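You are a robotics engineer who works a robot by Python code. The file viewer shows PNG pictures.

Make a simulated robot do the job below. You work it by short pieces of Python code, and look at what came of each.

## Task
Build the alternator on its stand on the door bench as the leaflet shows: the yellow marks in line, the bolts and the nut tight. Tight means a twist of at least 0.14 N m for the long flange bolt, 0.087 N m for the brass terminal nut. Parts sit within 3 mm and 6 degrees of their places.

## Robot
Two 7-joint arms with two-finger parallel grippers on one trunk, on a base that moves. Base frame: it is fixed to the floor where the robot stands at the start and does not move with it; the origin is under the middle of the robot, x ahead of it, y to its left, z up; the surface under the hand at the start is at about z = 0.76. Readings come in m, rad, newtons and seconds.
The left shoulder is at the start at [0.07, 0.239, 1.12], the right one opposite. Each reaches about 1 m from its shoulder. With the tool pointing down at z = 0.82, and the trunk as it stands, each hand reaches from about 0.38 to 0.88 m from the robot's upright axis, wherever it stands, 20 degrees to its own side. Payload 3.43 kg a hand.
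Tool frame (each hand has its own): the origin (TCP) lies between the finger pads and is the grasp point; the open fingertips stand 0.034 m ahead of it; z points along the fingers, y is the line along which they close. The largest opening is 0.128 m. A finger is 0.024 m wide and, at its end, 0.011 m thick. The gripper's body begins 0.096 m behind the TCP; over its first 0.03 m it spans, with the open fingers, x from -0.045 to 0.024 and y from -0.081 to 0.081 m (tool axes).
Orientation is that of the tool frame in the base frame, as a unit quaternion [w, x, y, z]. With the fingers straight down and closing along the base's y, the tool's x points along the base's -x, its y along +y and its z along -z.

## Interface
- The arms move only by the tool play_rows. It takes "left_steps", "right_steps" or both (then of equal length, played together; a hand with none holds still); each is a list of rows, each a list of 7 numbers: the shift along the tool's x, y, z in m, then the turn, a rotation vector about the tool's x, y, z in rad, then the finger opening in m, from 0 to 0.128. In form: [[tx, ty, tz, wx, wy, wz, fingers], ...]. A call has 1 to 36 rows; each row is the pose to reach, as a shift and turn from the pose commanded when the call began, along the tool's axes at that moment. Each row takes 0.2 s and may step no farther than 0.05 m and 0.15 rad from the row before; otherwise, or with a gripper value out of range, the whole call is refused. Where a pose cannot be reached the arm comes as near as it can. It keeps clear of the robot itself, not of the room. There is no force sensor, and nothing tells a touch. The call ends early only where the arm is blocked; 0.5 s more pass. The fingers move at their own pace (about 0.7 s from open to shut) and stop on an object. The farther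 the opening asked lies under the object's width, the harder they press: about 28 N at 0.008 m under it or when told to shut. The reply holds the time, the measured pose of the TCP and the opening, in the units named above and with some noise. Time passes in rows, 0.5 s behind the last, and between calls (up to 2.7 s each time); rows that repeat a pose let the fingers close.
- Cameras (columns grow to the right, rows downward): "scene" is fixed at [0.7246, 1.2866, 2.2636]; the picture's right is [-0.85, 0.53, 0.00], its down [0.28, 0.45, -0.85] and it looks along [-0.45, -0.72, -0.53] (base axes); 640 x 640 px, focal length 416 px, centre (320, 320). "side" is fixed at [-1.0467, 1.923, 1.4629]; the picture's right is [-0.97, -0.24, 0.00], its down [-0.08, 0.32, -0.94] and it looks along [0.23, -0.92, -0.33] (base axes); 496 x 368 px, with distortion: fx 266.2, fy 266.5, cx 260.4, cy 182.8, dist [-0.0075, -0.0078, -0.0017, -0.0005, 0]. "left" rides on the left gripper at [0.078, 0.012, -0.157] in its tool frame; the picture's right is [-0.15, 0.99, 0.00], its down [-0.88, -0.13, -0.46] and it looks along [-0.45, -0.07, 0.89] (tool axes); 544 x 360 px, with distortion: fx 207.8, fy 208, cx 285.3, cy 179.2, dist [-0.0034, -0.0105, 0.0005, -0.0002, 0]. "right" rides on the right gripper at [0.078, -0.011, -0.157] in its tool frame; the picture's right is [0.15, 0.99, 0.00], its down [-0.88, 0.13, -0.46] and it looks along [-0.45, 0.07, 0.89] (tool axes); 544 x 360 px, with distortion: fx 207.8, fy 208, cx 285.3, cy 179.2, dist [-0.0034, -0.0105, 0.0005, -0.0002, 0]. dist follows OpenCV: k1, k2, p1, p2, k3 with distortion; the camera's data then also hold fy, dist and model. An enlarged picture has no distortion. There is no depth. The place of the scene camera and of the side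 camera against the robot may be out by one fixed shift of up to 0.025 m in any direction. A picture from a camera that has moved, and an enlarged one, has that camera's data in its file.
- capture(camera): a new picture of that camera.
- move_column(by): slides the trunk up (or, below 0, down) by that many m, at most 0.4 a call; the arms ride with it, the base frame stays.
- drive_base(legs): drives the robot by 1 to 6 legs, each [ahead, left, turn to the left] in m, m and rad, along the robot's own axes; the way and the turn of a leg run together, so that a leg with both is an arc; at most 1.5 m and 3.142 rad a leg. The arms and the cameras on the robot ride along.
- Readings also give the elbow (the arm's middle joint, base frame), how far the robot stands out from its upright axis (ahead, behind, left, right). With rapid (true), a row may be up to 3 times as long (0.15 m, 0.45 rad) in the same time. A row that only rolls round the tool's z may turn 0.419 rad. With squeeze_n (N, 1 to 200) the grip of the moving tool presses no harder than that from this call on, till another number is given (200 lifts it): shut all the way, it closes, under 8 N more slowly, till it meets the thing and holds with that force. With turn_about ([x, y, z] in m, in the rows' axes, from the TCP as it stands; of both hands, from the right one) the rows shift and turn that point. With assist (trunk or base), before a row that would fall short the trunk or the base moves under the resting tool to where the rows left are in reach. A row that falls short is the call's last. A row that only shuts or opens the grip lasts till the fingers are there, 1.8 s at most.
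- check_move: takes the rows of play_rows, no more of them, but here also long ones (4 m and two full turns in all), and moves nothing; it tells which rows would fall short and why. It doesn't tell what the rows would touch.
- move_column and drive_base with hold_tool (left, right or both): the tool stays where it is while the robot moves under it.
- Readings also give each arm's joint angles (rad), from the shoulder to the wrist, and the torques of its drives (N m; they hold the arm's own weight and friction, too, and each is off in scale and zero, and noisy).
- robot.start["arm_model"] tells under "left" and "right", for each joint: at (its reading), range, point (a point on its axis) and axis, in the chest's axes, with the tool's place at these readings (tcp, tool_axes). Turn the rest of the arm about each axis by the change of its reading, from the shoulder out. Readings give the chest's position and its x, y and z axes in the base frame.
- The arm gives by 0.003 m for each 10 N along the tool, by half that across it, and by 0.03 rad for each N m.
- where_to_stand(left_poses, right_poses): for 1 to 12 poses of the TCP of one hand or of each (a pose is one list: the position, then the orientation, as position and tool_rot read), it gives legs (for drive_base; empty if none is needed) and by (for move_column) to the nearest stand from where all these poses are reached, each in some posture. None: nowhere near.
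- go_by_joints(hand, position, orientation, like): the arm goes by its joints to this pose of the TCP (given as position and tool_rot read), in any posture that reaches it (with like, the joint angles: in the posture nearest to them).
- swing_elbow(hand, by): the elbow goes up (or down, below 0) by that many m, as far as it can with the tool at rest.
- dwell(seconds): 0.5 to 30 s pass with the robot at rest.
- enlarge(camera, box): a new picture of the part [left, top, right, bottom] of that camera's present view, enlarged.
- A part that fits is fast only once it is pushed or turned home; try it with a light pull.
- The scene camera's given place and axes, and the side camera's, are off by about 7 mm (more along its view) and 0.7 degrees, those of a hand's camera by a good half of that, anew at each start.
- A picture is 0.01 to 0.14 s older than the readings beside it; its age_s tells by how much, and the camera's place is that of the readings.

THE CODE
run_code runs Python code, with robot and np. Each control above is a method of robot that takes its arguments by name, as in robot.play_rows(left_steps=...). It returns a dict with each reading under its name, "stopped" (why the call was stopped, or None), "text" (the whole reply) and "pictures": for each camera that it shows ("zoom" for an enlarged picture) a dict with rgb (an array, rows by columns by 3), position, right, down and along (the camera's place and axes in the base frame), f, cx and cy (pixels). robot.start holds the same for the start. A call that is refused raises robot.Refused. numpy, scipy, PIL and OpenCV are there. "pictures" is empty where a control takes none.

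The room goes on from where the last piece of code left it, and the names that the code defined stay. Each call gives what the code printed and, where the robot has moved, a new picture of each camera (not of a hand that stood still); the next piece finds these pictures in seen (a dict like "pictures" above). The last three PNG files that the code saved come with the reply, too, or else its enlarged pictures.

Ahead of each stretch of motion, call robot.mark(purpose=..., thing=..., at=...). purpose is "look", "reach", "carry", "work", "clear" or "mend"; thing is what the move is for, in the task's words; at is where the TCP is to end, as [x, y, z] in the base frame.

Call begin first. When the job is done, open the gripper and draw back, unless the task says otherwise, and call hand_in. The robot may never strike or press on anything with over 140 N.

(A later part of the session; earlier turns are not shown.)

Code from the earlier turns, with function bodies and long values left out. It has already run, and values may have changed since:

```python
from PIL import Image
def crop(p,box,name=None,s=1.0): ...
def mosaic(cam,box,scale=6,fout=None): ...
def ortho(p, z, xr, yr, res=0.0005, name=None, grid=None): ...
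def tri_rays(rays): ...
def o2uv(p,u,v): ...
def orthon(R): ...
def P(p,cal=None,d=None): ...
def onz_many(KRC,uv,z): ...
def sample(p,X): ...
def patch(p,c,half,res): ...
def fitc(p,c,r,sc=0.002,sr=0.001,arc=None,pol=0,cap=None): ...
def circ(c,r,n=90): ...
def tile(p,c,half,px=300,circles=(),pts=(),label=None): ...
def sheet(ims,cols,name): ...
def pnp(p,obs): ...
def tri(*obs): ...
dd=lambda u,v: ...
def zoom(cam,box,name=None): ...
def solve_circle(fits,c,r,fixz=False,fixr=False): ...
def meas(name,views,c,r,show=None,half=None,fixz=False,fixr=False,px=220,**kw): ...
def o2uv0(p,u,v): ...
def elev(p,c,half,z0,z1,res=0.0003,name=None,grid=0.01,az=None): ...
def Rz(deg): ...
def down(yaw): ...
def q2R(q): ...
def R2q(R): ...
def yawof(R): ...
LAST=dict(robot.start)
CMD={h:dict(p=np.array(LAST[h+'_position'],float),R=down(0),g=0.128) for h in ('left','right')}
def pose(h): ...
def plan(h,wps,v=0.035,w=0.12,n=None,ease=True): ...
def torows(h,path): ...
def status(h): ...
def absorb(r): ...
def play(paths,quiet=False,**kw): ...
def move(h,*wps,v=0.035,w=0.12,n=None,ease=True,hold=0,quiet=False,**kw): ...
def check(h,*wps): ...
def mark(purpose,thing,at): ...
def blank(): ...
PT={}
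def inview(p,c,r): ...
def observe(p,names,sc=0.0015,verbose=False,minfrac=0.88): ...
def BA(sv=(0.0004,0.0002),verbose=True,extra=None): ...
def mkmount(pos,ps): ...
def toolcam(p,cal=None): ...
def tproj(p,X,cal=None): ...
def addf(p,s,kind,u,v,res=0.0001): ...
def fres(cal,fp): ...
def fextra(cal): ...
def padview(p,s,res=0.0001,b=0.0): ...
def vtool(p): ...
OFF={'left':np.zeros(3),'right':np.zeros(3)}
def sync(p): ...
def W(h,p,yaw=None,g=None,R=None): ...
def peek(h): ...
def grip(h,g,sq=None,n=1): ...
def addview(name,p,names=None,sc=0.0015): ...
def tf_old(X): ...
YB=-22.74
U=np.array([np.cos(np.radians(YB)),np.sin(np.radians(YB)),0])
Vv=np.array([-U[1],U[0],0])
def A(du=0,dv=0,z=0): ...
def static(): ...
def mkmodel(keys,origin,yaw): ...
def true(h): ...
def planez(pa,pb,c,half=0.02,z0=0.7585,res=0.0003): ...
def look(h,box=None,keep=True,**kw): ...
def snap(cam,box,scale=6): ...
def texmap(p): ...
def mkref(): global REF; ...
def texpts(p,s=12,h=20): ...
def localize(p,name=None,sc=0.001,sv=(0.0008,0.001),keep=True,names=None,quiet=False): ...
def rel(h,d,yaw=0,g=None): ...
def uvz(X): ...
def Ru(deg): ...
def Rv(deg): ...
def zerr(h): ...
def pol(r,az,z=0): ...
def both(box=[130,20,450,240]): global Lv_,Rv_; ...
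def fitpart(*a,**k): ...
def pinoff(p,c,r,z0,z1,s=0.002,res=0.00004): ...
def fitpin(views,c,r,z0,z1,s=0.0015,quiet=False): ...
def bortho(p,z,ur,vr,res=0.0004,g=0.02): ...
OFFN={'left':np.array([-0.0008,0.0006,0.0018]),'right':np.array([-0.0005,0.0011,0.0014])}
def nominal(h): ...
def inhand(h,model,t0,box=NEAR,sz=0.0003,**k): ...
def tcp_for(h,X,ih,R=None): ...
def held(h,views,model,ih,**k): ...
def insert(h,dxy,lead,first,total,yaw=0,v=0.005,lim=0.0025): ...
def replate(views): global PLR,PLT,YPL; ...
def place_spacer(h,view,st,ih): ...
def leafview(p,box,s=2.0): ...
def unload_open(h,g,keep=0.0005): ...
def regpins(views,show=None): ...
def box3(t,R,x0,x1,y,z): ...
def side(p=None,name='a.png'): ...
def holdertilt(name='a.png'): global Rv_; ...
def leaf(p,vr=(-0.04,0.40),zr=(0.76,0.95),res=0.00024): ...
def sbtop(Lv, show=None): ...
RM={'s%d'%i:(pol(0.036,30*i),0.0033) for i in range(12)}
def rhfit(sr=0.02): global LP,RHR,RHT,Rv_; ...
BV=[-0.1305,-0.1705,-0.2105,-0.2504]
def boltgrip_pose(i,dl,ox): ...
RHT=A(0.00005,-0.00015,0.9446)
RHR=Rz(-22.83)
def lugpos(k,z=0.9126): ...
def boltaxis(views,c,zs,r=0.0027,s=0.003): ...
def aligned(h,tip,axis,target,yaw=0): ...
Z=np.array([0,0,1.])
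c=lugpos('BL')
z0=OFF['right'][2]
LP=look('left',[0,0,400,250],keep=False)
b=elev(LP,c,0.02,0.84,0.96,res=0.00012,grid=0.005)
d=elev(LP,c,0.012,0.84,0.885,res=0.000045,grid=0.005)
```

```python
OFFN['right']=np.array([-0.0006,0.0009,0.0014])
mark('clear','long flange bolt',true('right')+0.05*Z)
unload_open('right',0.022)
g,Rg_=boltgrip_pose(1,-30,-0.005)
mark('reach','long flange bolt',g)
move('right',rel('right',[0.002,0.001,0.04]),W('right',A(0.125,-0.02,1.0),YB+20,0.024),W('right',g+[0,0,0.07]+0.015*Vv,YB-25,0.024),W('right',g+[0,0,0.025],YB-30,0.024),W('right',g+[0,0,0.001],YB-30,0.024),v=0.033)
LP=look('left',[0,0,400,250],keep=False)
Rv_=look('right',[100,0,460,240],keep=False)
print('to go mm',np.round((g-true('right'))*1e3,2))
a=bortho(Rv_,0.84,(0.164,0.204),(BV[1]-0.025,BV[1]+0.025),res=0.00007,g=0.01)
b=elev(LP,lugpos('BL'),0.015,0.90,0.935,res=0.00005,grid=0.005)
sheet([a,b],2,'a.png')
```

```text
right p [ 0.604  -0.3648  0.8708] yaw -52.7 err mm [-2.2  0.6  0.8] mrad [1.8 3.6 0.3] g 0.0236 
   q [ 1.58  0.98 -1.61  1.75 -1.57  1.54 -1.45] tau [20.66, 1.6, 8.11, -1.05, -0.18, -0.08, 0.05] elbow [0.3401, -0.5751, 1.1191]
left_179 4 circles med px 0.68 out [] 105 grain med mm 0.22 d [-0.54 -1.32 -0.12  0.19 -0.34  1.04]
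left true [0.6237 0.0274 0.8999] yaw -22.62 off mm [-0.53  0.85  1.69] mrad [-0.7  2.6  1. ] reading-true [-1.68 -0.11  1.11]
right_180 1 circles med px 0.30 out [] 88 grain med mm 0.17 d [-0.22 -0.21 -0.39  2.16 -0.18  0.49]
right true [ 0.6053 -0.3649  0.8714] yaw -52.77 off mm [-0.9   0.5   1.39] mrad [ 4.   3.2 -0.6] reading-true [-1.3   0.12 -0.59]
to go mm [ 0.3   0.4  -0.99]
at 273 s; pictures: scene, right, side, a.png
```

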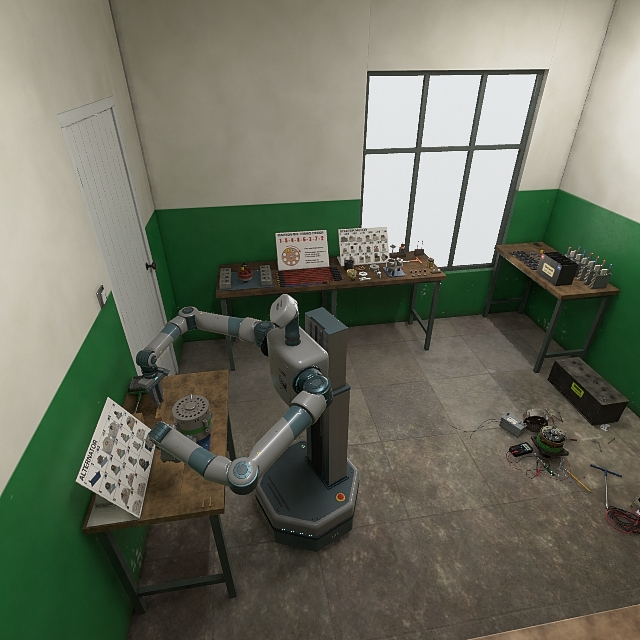

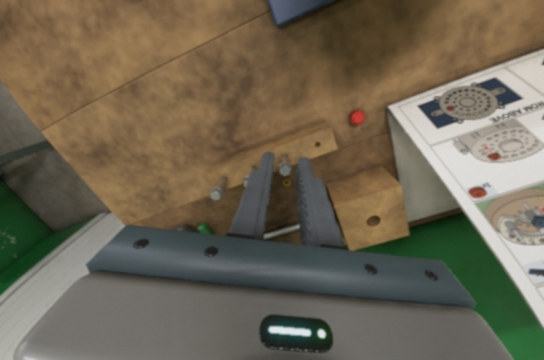

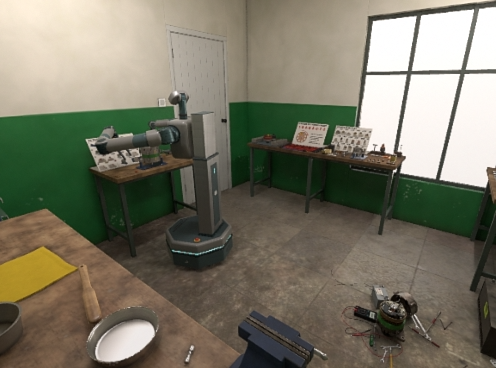

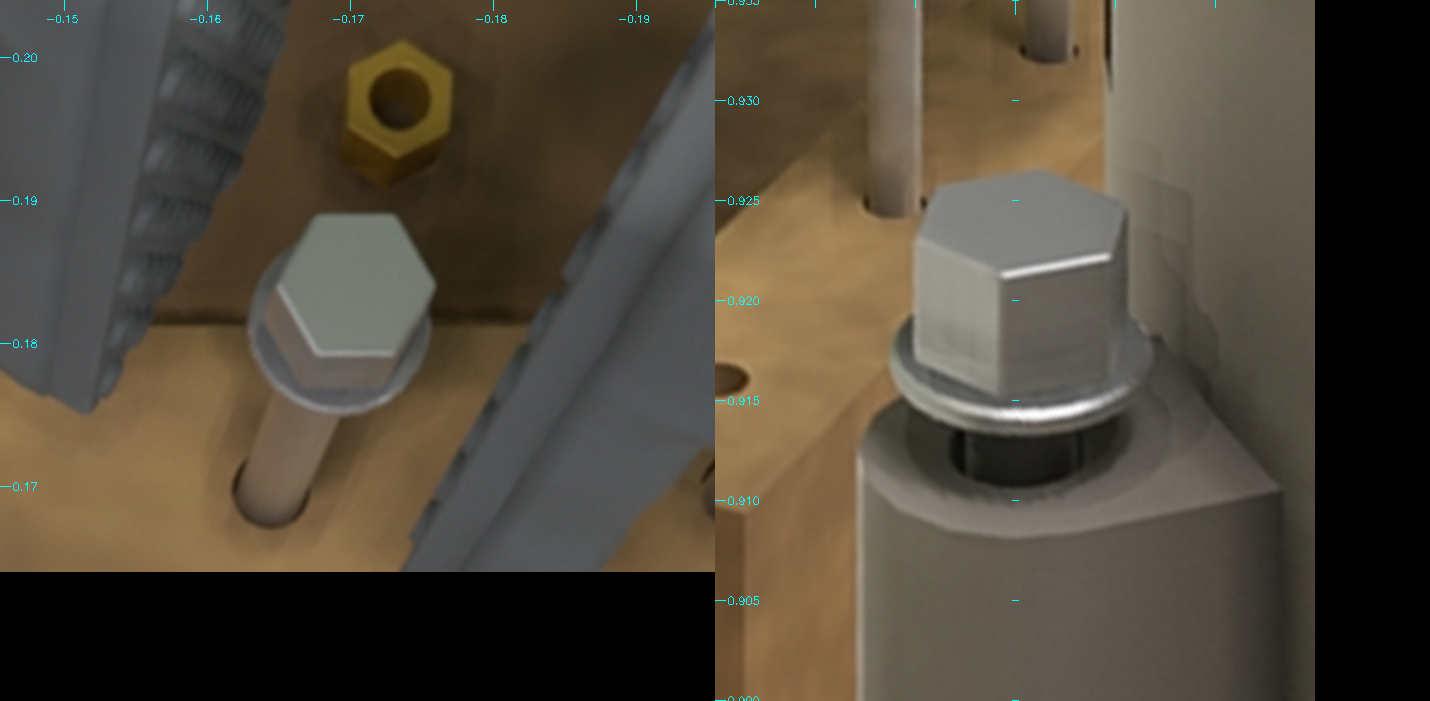

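```python
def take_bolt(g):
    mark('reach','long flange bolt',g)
    d=(g-true('right'))*[0.6,0.6,1]; d[2]-=0.0002
    play({'right':[rel('right',d,g=0.016)]},quiet=True)
    grip('right',0.0,sq=20); return 0.0085<LAST['right_gripper_width']<0.0105
def bolt_hover(k,obs=True):
    global LP,Rv_,RHT,RHR
    if obs: LP=look('left',[0,0,400,250],keep=False)
    Rv_=look('right',[100,0,460,240],keep=False); vs=[Rv_,LP] if obs else [Rv_]
    print(uvz(true('right')))
    RHT,RHR=fitpart(RM,vs,RHT,RHR,sc=0.001,sig_r=(0.001,0.001,0.005),sig_t=(0.001,0.001,0.0002))
    c=lugpos(k)
    Image.fromarray(np.hstack([elev(p,c,0.015,0.90,1.005,res=0.0001,grid=0.005) for p in vs]+[elev(p,c,0.012,0.895,0.9475,res=0.00005,grid=0.005)[:1050] for p in vs])[:1050]).save('a.png')
if take_bolt(g):
    nominal('right')
    Rp=down(YB-45); tg=lugpos('FL',1.031)+Rp[:,0]*0.005
    mark('carry','long flange bolt',tg)
    move('right',rel('right',[0,0,0.02]),rel('right',[0,0,0.06]),W('right',A(0.15,-0.11,1.04),YB-33),W('right',A(0.06,0.0,1.09),YB-38),W('right',A(-0.055,0.066,1.082),YB-44),W('right',tg+0.025*Z,YB-45),W('right',tg,YB-45),v=0.03)
    try: bolt_hover('FL')
    except Exception as e: print(e)
    ax=boltaxis([Rv_,LP],lugpos('FL'),[(0.938,0.952),(0.952,0.966),(0.966,0.978)])
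```

```text
right opening 0.009 t 274.2
right p [ 0.4681 -0.0526  1.0317] yaw -67.6 err mm [-1.8  1.8  2.1] mrad [2.8 7.8 3. ] g 0.0090 
   q [ 1.94  0.44 -1.58  2.05 -1.2   1.55 -0.35] tau [21.5, 1.88, 6.84, -3.45, -0.14, -0.04, 0.09] elbow [0.4445, -0.3895, 1.2623]
left_181 2 circles med px 0.49 out [] 132 grain med mm 0.23 d [ 1.    0.57  1.17  1.05 -0.48 -1.07]
left true [0.6237 0.0284 0.9   ] yaw -22.65 off mm [-0.54  1.89  1.81] mrad [-1.3  1.9  1. ] reading-true [-0.37  0.55  0.39]
right_182 3 circles med px 0.55 out [] 212 grain med mm 0.16 d [-0.47 -0.52  0.62  1.64 -0.88 -0.96]
right true [ 0.4687 -0.0525  1.0307] yaw -67.63 off mm [-1.23  1.96  1.12] mrad [2.4 6.8 2. ] reading-true [-0.58 -0.13  0.98]
[-0.067   0.0669  1.0307]
part t [ 0.5047 -0.1403  0.9447] rel axis (u,v) mm [ 0.14 -0.23] yaw -22.51 tilt(z axis xy) mrad [-0.9 -0.3] sd [0.04 0.11 0.05 0.78 0.69 1.12]
     {'l': (9, 0.4), 'r': (1, 0.1)}
  z 0.945 d(u,v) mm [-2.72  2.17] [(-0.02, 'r2.84', 8.7), (2.98, 'r2.98', 12.7)]
  z 0.959 d(u,v) mm [-0.58  0.53] [(-0.06, 'r2.84', 10.3), (0.64, 'r2.74', 28.4)]
  z 0.972 d(u,v) mm [-0.56  0.62] [(-0.14, 'r2.84', 10.8), (0.64, 'r2.78', 49.3)]
at 279 s; pictures: scene, right, side, a.png
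```

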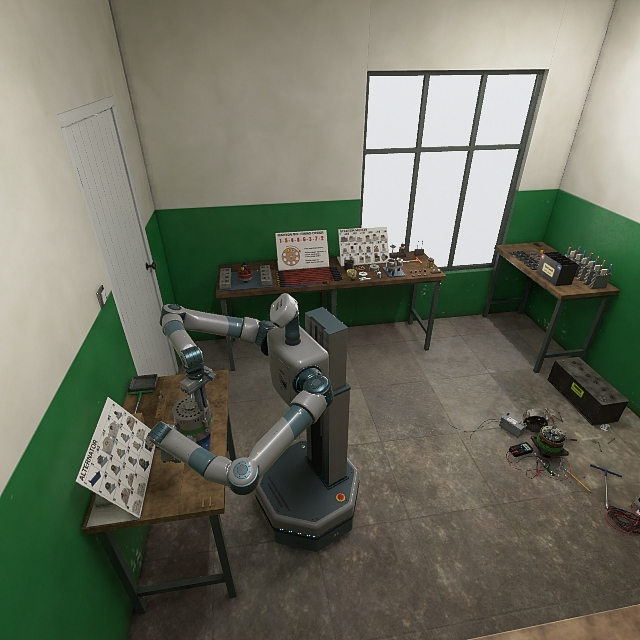

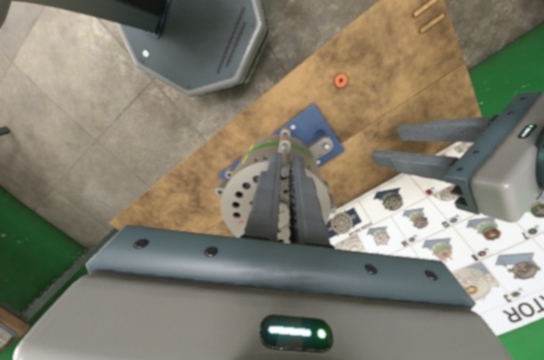

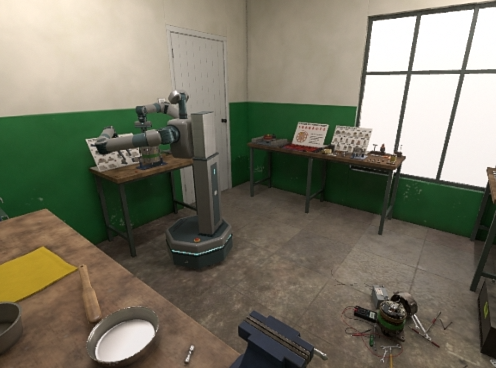

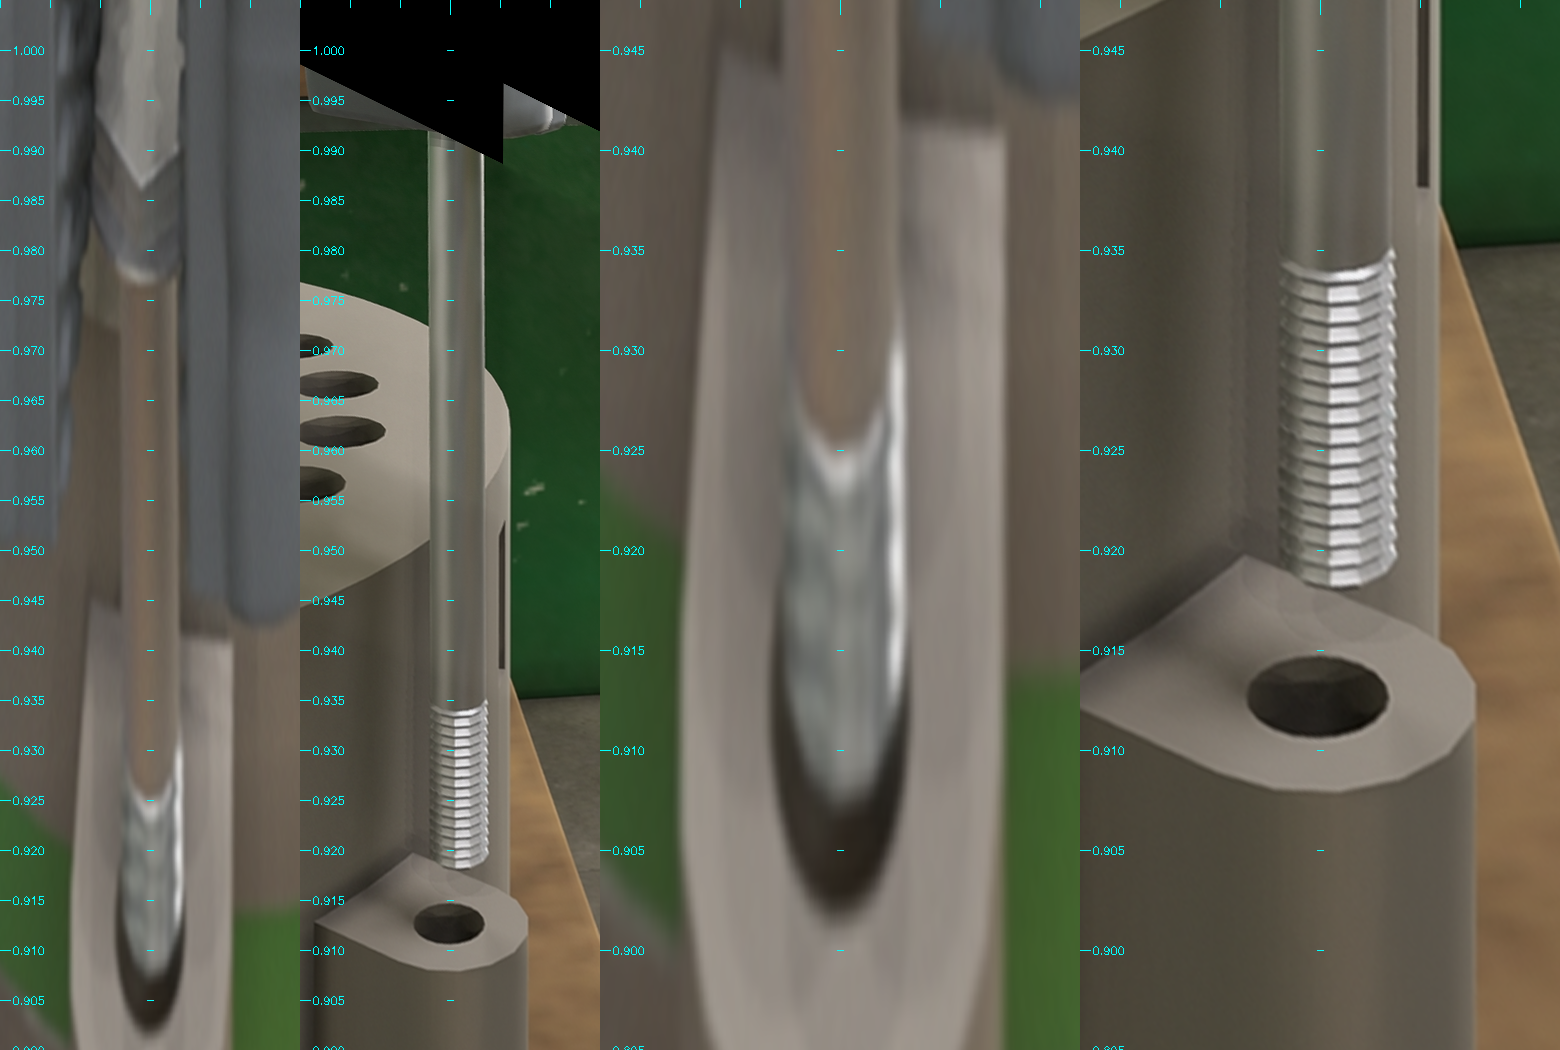

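```python
def feed(k,tipd,holed,tilt,tipz,gain=0.65):
    """tipd, holed: (u,v) mm from the nominal lug; tilt: (u,v) mrad of the bolt's axis"""
    c=lugpos(k,tipz); tip=c+(tipd[0]*U+tipd[1]*Vv)*1e-3; hole=c+(holed[0]*U+holed[1]*Vv)*1e-3
    p1,R1_=aligned('right',tip,Z+(tilt[0]*U+tilt[1]*Vv)*1e-3,hole); p0=CMD['right']['p']; p1=p0+(p1-p0)*[gain,gain,1]
    mark('carry','long flange bolt',p1+OFF['right']-(tipz-0.8425)*Z)
    z0=OFF['right'][2]
    move('right',(p1-0.003*Z,R1_,None),(p1-(tipz-0.906)*Z,R1_,None),v=0.004,quiet=True); e=zerr('right')-z0; print('lag',e)
    if e<0.0025:
        move('right',(p1-(tipz-0.858)*Z,R1_,None),v=0.01,quiet=True); print('lag',zerr('right')-z0)
def lowlook(k,obs=True):
    global LP,Rv_
    if obs: LP=look('left',[0,0,400,250],keep=False)
    Rv_=look('right',[100,0,460,240],keep=False); vs=[Rv_,LP] if obs else [Rv_]
    print(uvz(true('right'))); c=lugpos(k)
    Image.fromarray(np.hstack([elev(p,c,0.02,0.83,0.95,res=0.00012,grid=0.005)[:1000] for p in vs]+[elev(p,c,0.012,0.835,0.885,res=0.00005,grid=0.005)[:1000] for p in vs])).save('a.png')
feed('FL',(-0.86,0.40),(0.085,-0.13),(5,2),0.9195)
lowlook('FL')
```

```text
lag 0.0003883874840011625
lag 0.0014883874840012634
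left_183 4 circles med px 0.45 out [] 142 grain med mm 0.21 d [ 0.95  0.57  1.26  1.09 -0.48 -1.04]
left true [0.6237 0.0284 0.9001] yaw -22.65 off mm [-0.52  1.8   1.86] mrad [-1.3  1.9  1.1] reading-true [-0.39  0.54  0.44]
right_184 3 circles med px 0.68 out [] 179 grain med mm 0.19 d [-1.   -1.11 -0.39  1.71  0.76 -0.03]
right true [ 0.4692 -0.0527  0.9703] yaw -67.66 off mm [-0.72  2.26  2.23] mrad [3.5 0.9 1.4] reading-true [-1.23 -0.48  0.38]
[-0.0664  0.0668  0.9703]
at 282 s; pictures: scene, right, side, a.png
```

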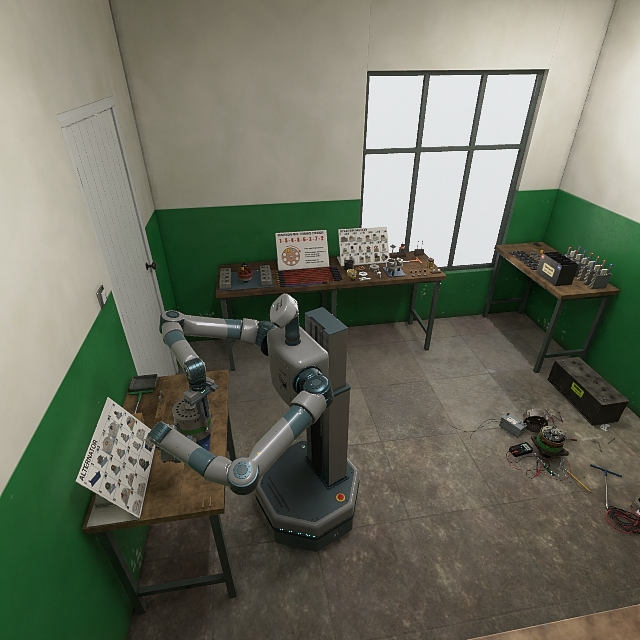

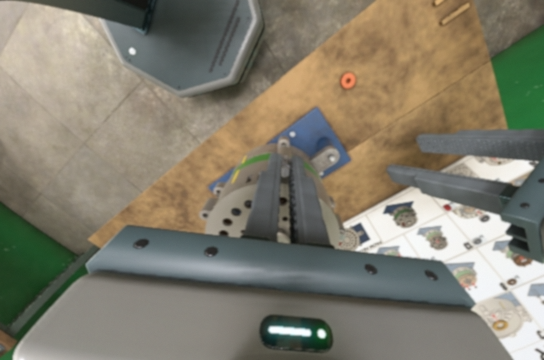

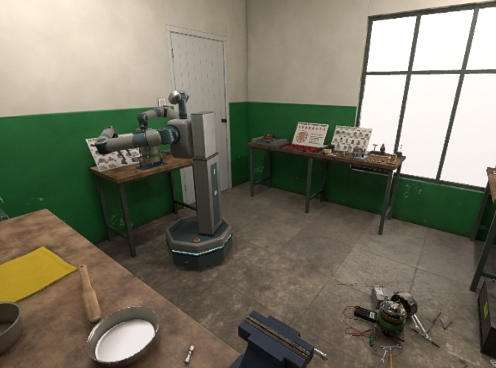

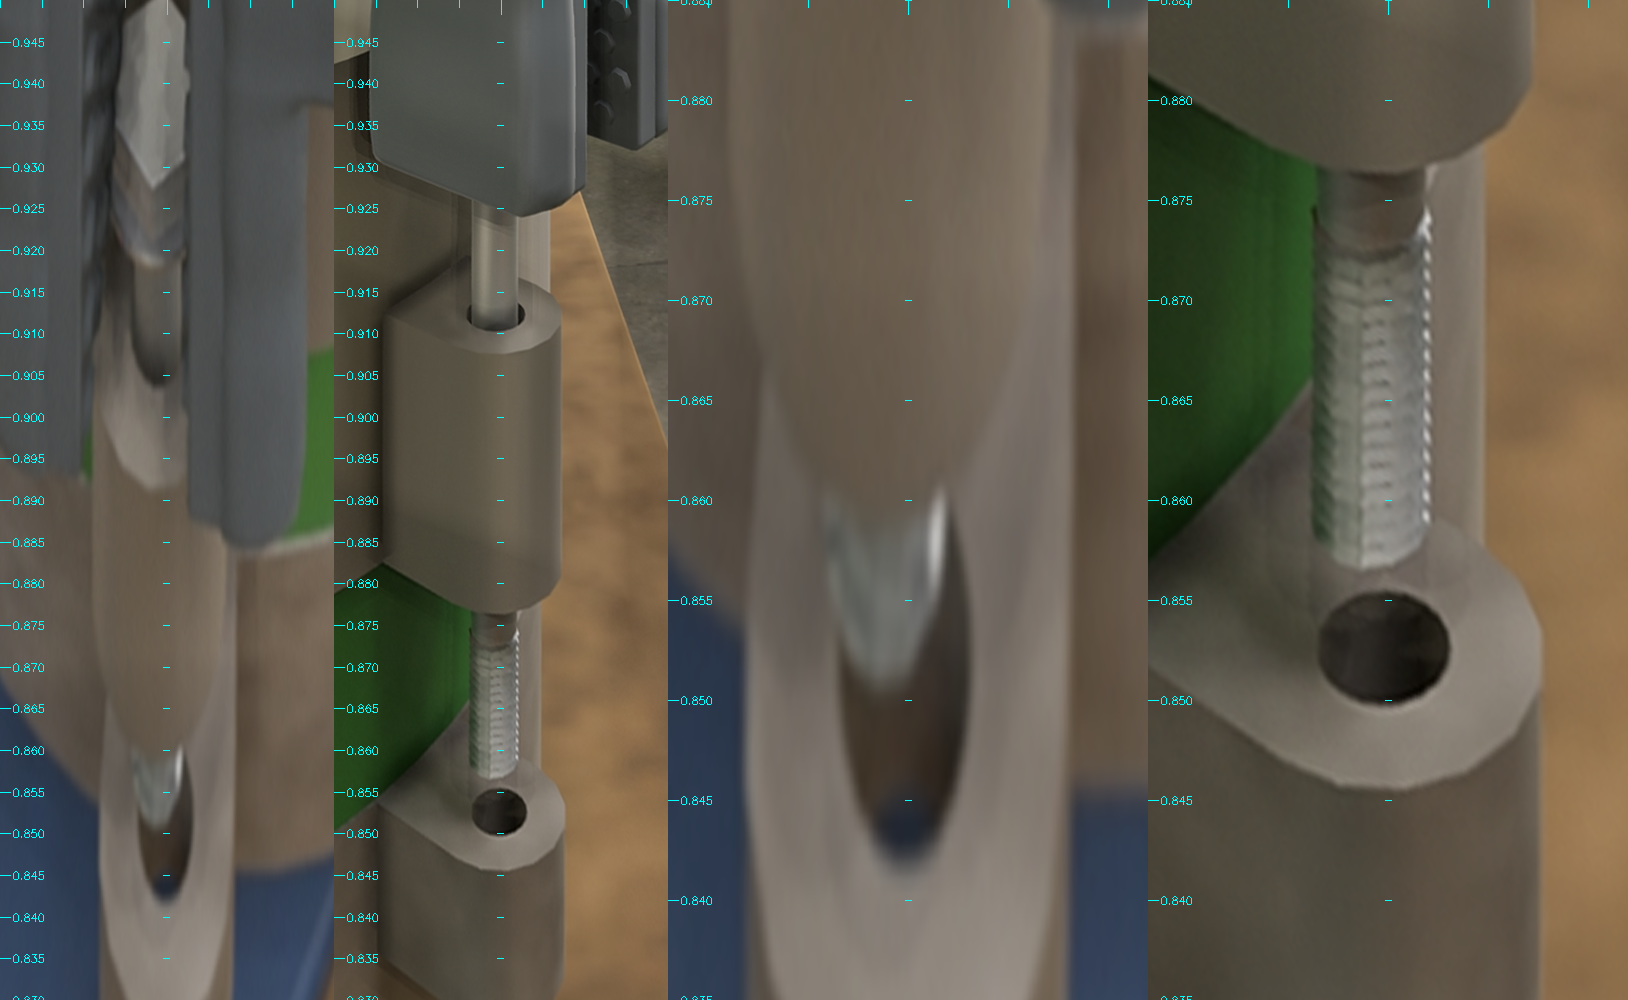

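```python
def seat_bolt(k,d,obs=True,zstop=0.9535):
    d=(d[0]*U+d[1]*Vv)*1e-3; h=true('right')[2]-zstop; z0=OFF['right'][2]
    mark('carry','long flange bolt',true('right')+d-h*Z)
    move('right',rel('right',d-0.002*Z),rel('right',d-0.009*Z),rel('right',d-(h+0.001)*Z),v=0.003,quiet=True); print('lag',zerr('right')-z0)
    lowlook(k,obs)
seat_bolt('FL',(-0.55,-0.5))
```

```text
lag 0.0011999999999999789
left_185 3 circles med px 0.21 out [] 137 grain med mm 0.21 d [ 1.    0.59  1.14  0.98 -0.42 -1.14]
left true [0.6234 0.0282 0.9003] yaw -22.66 off mm [-0.79  1.68  2.11] mrad [-1.2  1.5  1. ] reading-true [-0.42  0.56  0.39]
right_186 3 circles med px 0.44 out [] 196 grain med mm 0.17 d [-0.57 -0.52  0.    1.56  0.34 -0.09]
right true [ 0.4684 -0.0534  0.9538] yaw -67.65 off mm [-0.83  1.82  3.48] mrad [3.8 1.5 1.6] reading-true [-1.12 -0.4  -0.05]
[-0.0669  0.0659  0.9538]
at 284 s; pictures: scene, right, side, a.png
```

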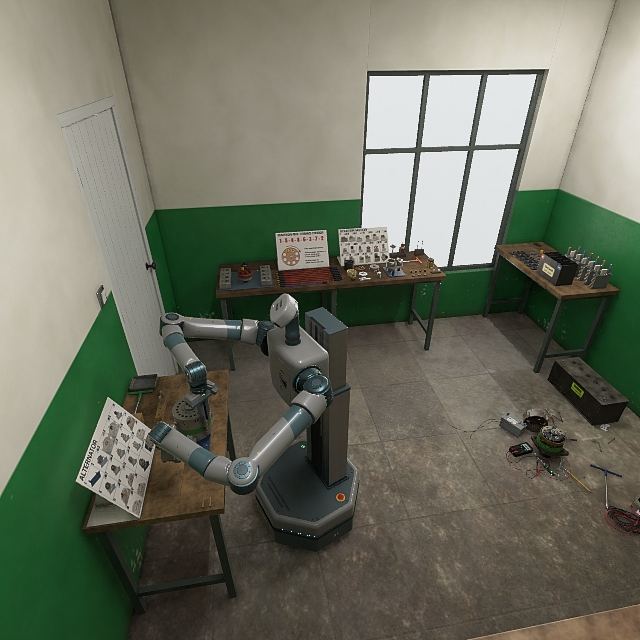

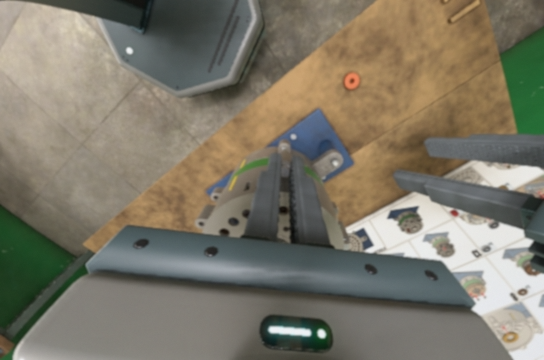

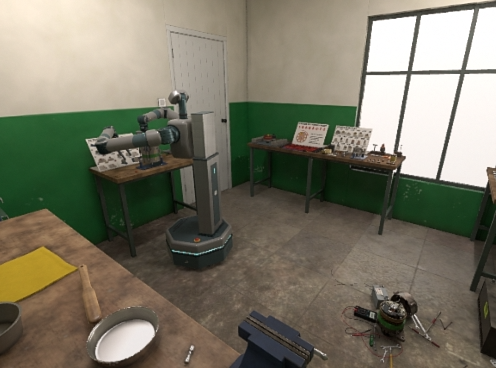

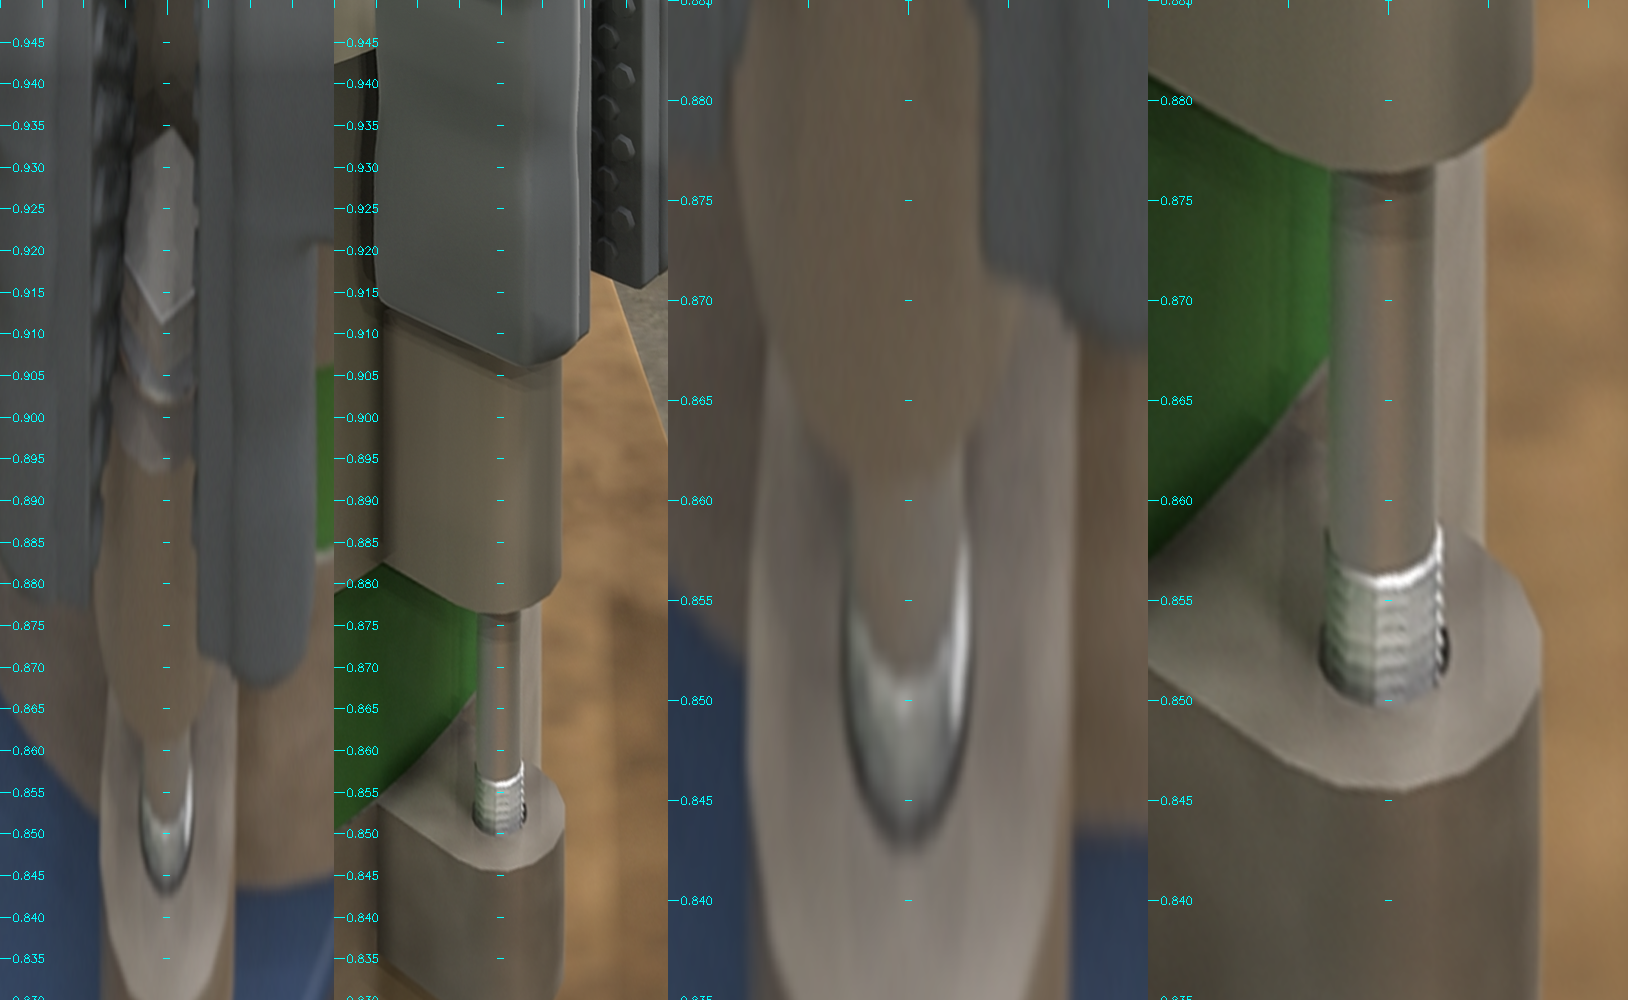

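```python
mark('clear','long flange bolt',true('right')+0.05*Z)
unload_open('right',0.022)
g,Rg_=boltgrip_pose(2,30,-0.005)
mark('reach','long flange bolt',g)
move('right',rel('right',[0,0.002,0.04]),W('right',A(-0.02,0.03,1.035),YB-35,0.024),W('right',A(0.10,-0.11,1.02),YB,0.024),W('right',g+[0,0,0.065]-0.008*U+0.008*Vv,YB+26,0.024),W('right',g+[0,0,0.025],YB+30,0.024),W('right',g+[0,0,0.001],YB+30,0.024),v=0.035)
Rv_=look('right',[100,0,460,240],keep=False)
print('to go mm',np.round((g-true('right'))*1e3,2))
if np.linalg.norm(g-true('right'))<0.003 and take_bolt(g):
    nominal('right'); OFF['right'][1]+=0.0006
    Rp=down(YB+45); tg=lugpos('FR',1.031)+Rp[:,0]*0.005
    mark('carry','long flange bolt',tg)
    move('right',rel('right',[0,0,0.02]),rel('right',[0,0,0.06]),W('right',A(0.12,-0.19,1.01),YB+34),W('right',A(-0.02,-0.125,1.055),YB+42),W('right',tg+0.018*Z+0.002*Rp[:,0],YB+45),W('right',tg,YB+45),v=0.03)
    try: bolt_hover('FR')
    except Exception as e: print(e)
    ax=boltaxis([Rv_,LP],lugpos('FR'),[(0.955,0.966),(0.966,0.978)])
```

```text
right p [ 0.5867 -0.4056  0.8699] yaw 7.2 err mm [-2.1  1.3 -0.1] mrad [ 3.9  2.2 -0.6] g 0.0242 
   q [ 1.57  1.06 -1.6   1.77 -1.57  1.54 -2.56] tau [18.99, 1.86, 7.7, -0.93, -0.18, -0.05, 0.17] elbow [0.3063, -0.5984, 1.1178]
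right_187 1 circles med px 0.58 out [] 119 grain med mm 0.18 d [-0.61  0.65  0.08  0.52  0.18  0.4 ]
right true [ 0.5875 -0.4058  0.8705] yaw 7.26 off mm [-1.29  1.16  0.48] mrad [3.6 2.9 0.1] reading-true [-0.81  0.16 -0.58]
to go mm [ 0.69 -0.26 -0.08]
right opening 0.0091 t 290.4
right p [ 0.4163 -0.1768  1.0308] yaw 22.3 err mm [-2.5  0.8  1.2] mrad [ 0.4 -2.   0. ] g 0.0091 
   q [ 1.9   0.76 -1.47  2.31 -1.18  1.65 -1.95] tau [17.7, -0.62, 5.59, -3.87, -0.24, -0.11, 0.04] elbow [0.3831, -0.5109, 1.2314]
left_188 3 circles med px 0.22 out [] 136 grain med mm 0.20 d [ 0.82  0.54  1.16  1.01 -0.39 -1.02]
left true [0.6237 0.0279 0.9001] yaw -22.64 off mm [-0.49  1.39  1.85] mrad [-0.7  2.   1.1] reading-true [-0.92  0.25  1.15]
right_189 4 circles med px 0.26 out [] 234 grain med mm 0.15 d [-0.45  0.09  1.64 -0.09  0.49  0.6 ]
right true [ 0.4176 -0.1771  1.031 ] yaw 22.33 off mm [-1.22  0.52  1.43] mrad [0.1 0.9 1.3] reading-true [-1.27  0.27 -0.23]
[-0.066  -0.0678  1.031 ]
part t [ 0.5047 -0.1404  0.9447] rel axis (u,v) mm [ 0.22 -0.33] yaw -22.91 tilt(z axis xy) mrad [-1.3 -0.3] sd [0.04 0.1  0.04 0.77 0.67 1.09]
     {'l': (9, 0.4), 'r': (1, 0.1)}
  z 0.960 d(u,v) mm [ 0.35 -0.91] [(0.82, 'r2.80', 6.9), (-0.42, 'r2.84', 67.7)]
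  z 0.972 d(u,v) mm [ 0.37 -0.88] [(0.82, 'r2.72', 7.9), (-0.44, 'r2.82', 75.8)]
at 294 s; pictures: scene, right, side, a.png
```

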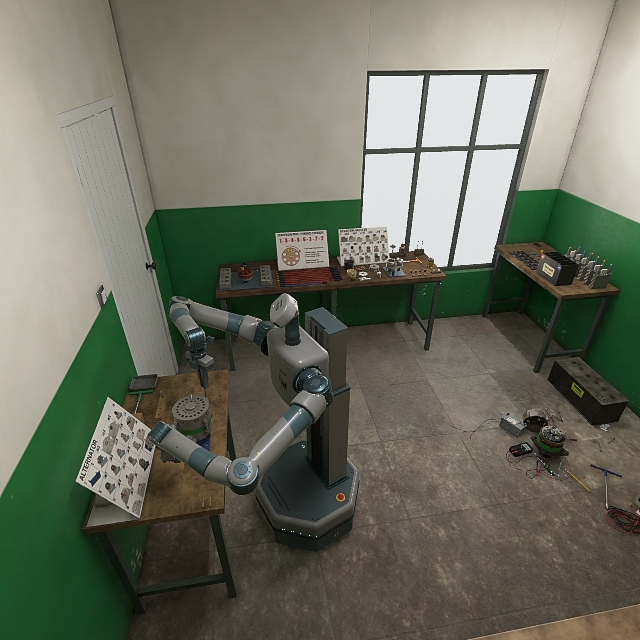

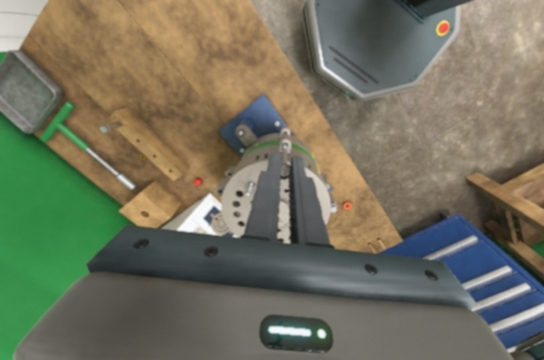

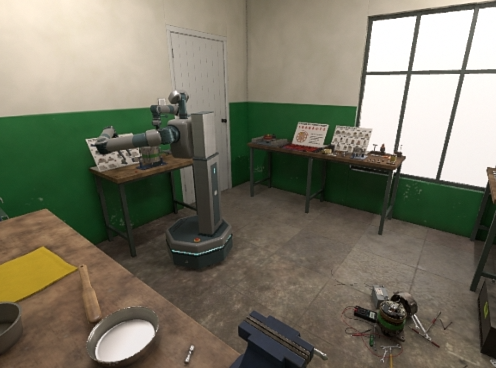

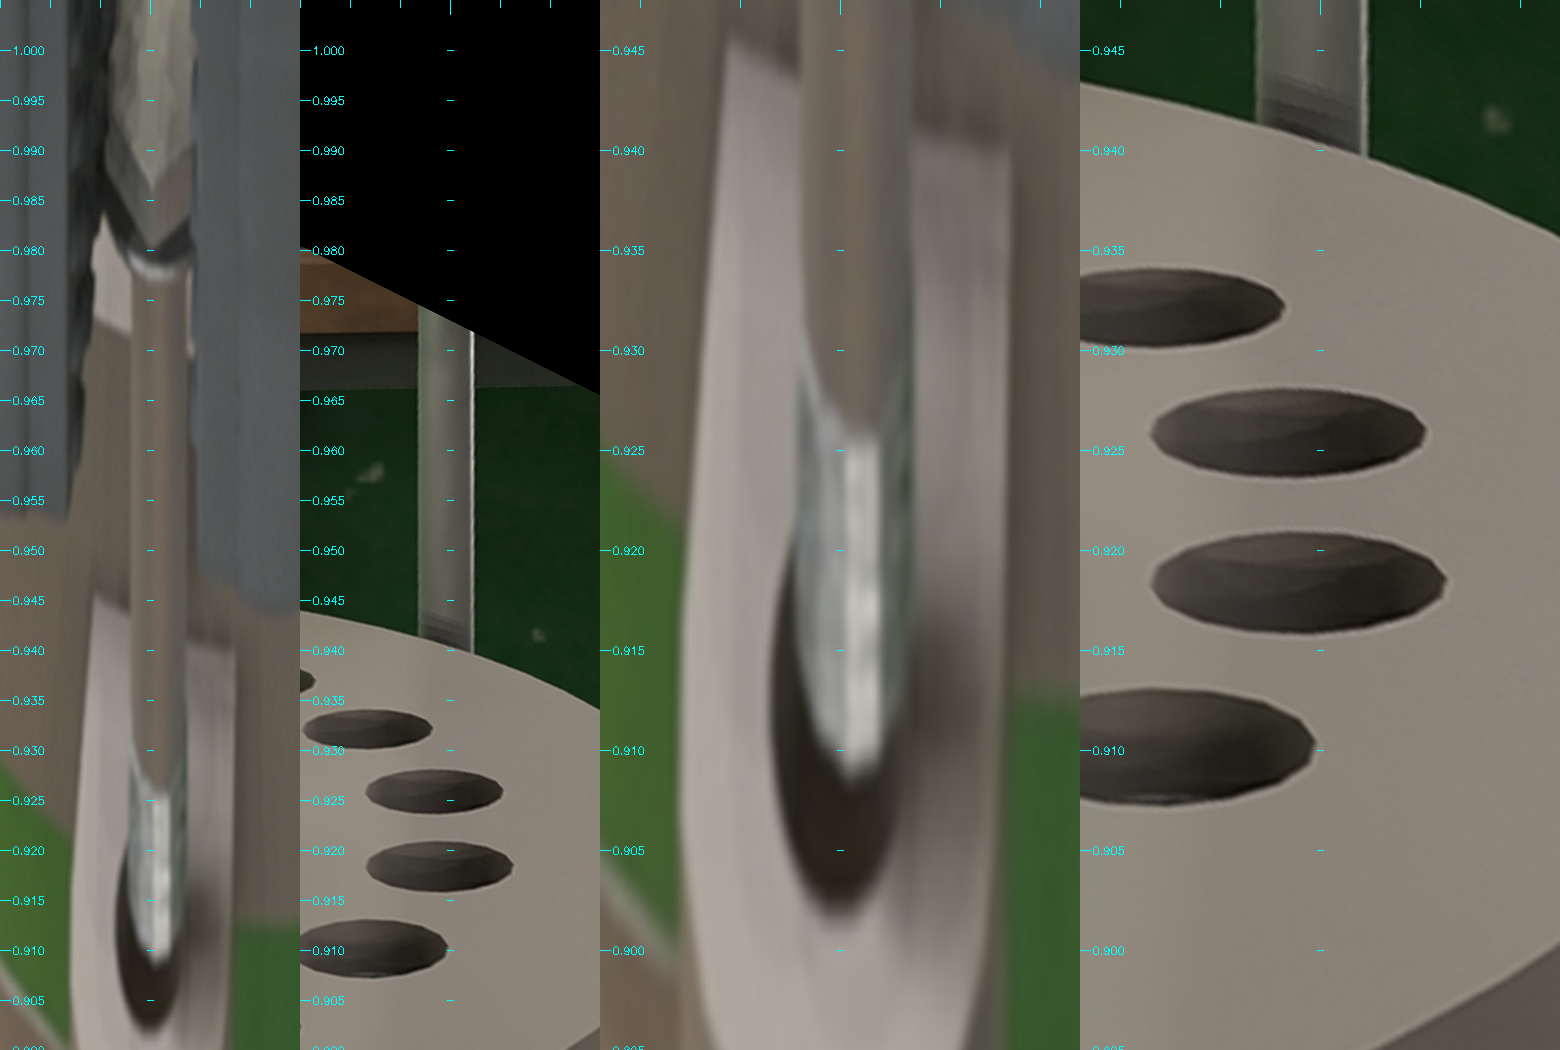

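```python
feed('FR',(0.33,-0.9),(0,-0.2),(0,0),0.920)
lowlook('FR',obs=False)
tt,Rt=vtool(Rv_); print('predicted tip',np.round(uvz(tt+Rt@np.array([-0.0052,0,0.111]))*1e3,2),'front hole',np.round(uvz(PT['A_lugFR']['c'])*1e3,2))
```

```text
lag 0.00046679969667717813
lag 0.000766799696676923
right_190 4 circles med px 0.22 out [] 172 grain med mm 0.16 d [-0.38  0.41 -0.77 -0.66  0.94  0.5 ]
right true [ 0.4181 -0.1761  0.9692] yaw 22.36 off mm [-0.64  0.95  1.63] mrad [ 0.9 -0.2  1.7] reading-true [-1.63  1.74  0.57]
[-0.0658 -0.0667  0.9692]
predicted tip [-62.2  -62.94 858.24] front hole [-62.65 -63.2  852.5 ]
at 297 s; pictures: scene, right, side, a.png
```

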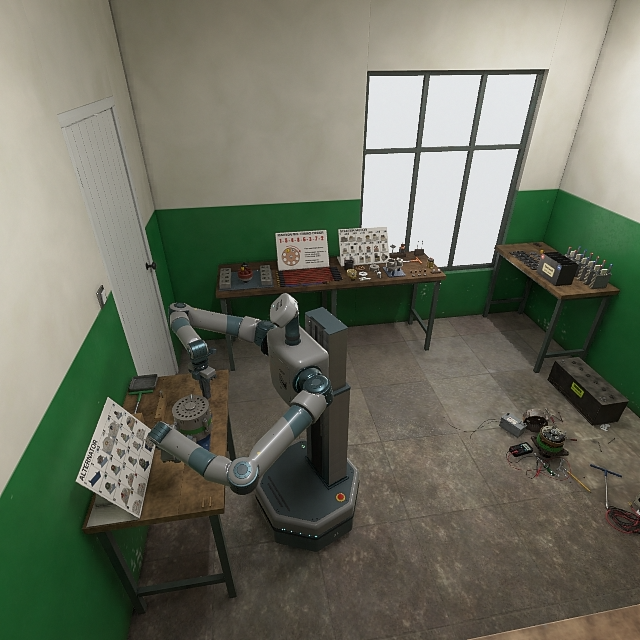

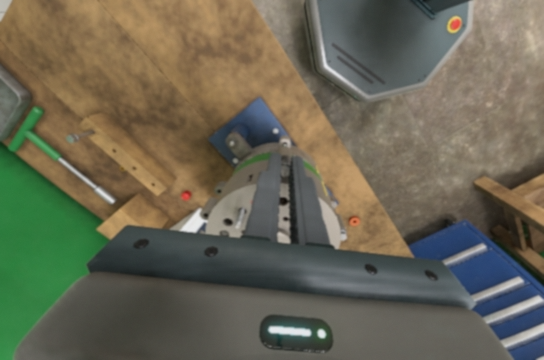

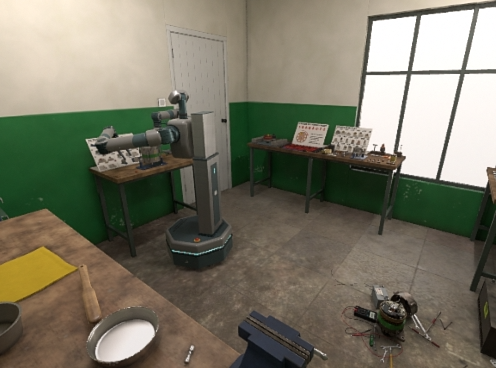

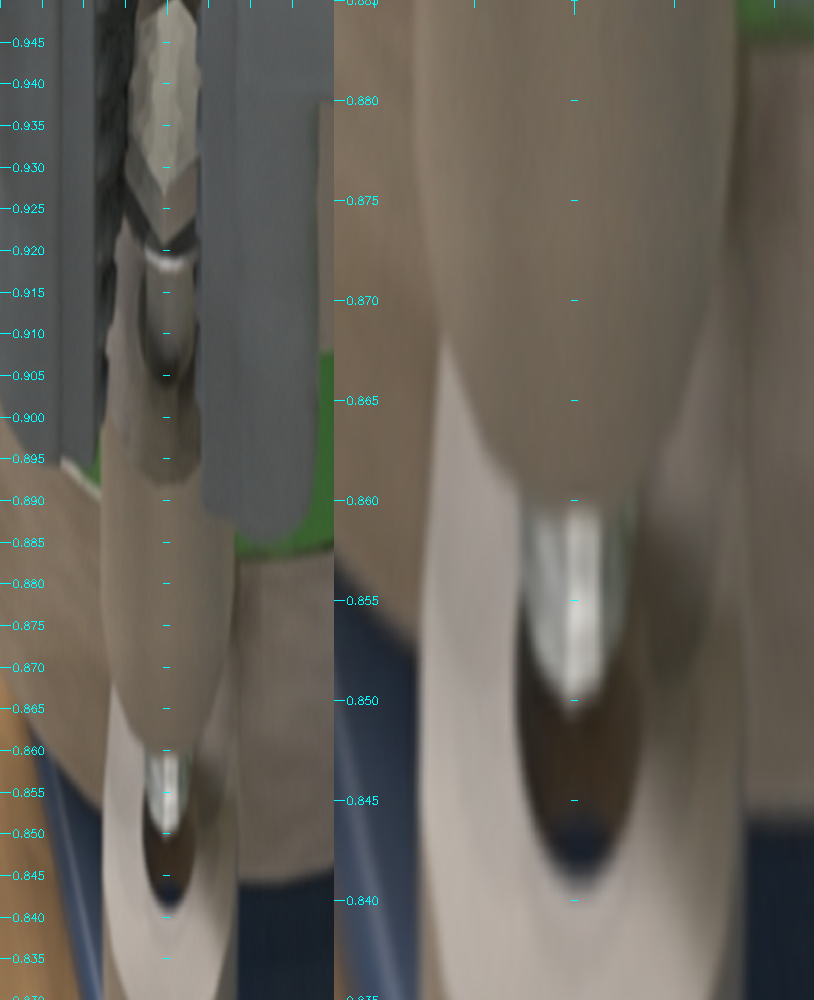

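```python
seat_bolt('FR',(-0.2,-0.15),obs=False)
```

```text
lag 0.0020000000000000018
right_191 4 circles med px 0.48 out [] 154 grain med mm 0.13 d [ 0.67 -0.21 -0.03 -0.42  0.36 -0.83]
right true [ 0.4175 -0.1763  0.9544] yaw 22.32 off mm [-1.04  0.85  3.57] mrad [-0.1  0.9  1.1] reading-true [-0.49  1.91  0.07]
[-0.0664 -0.0671  0.9544]
at 299 s; pictures: scene, right, side, a.png
```

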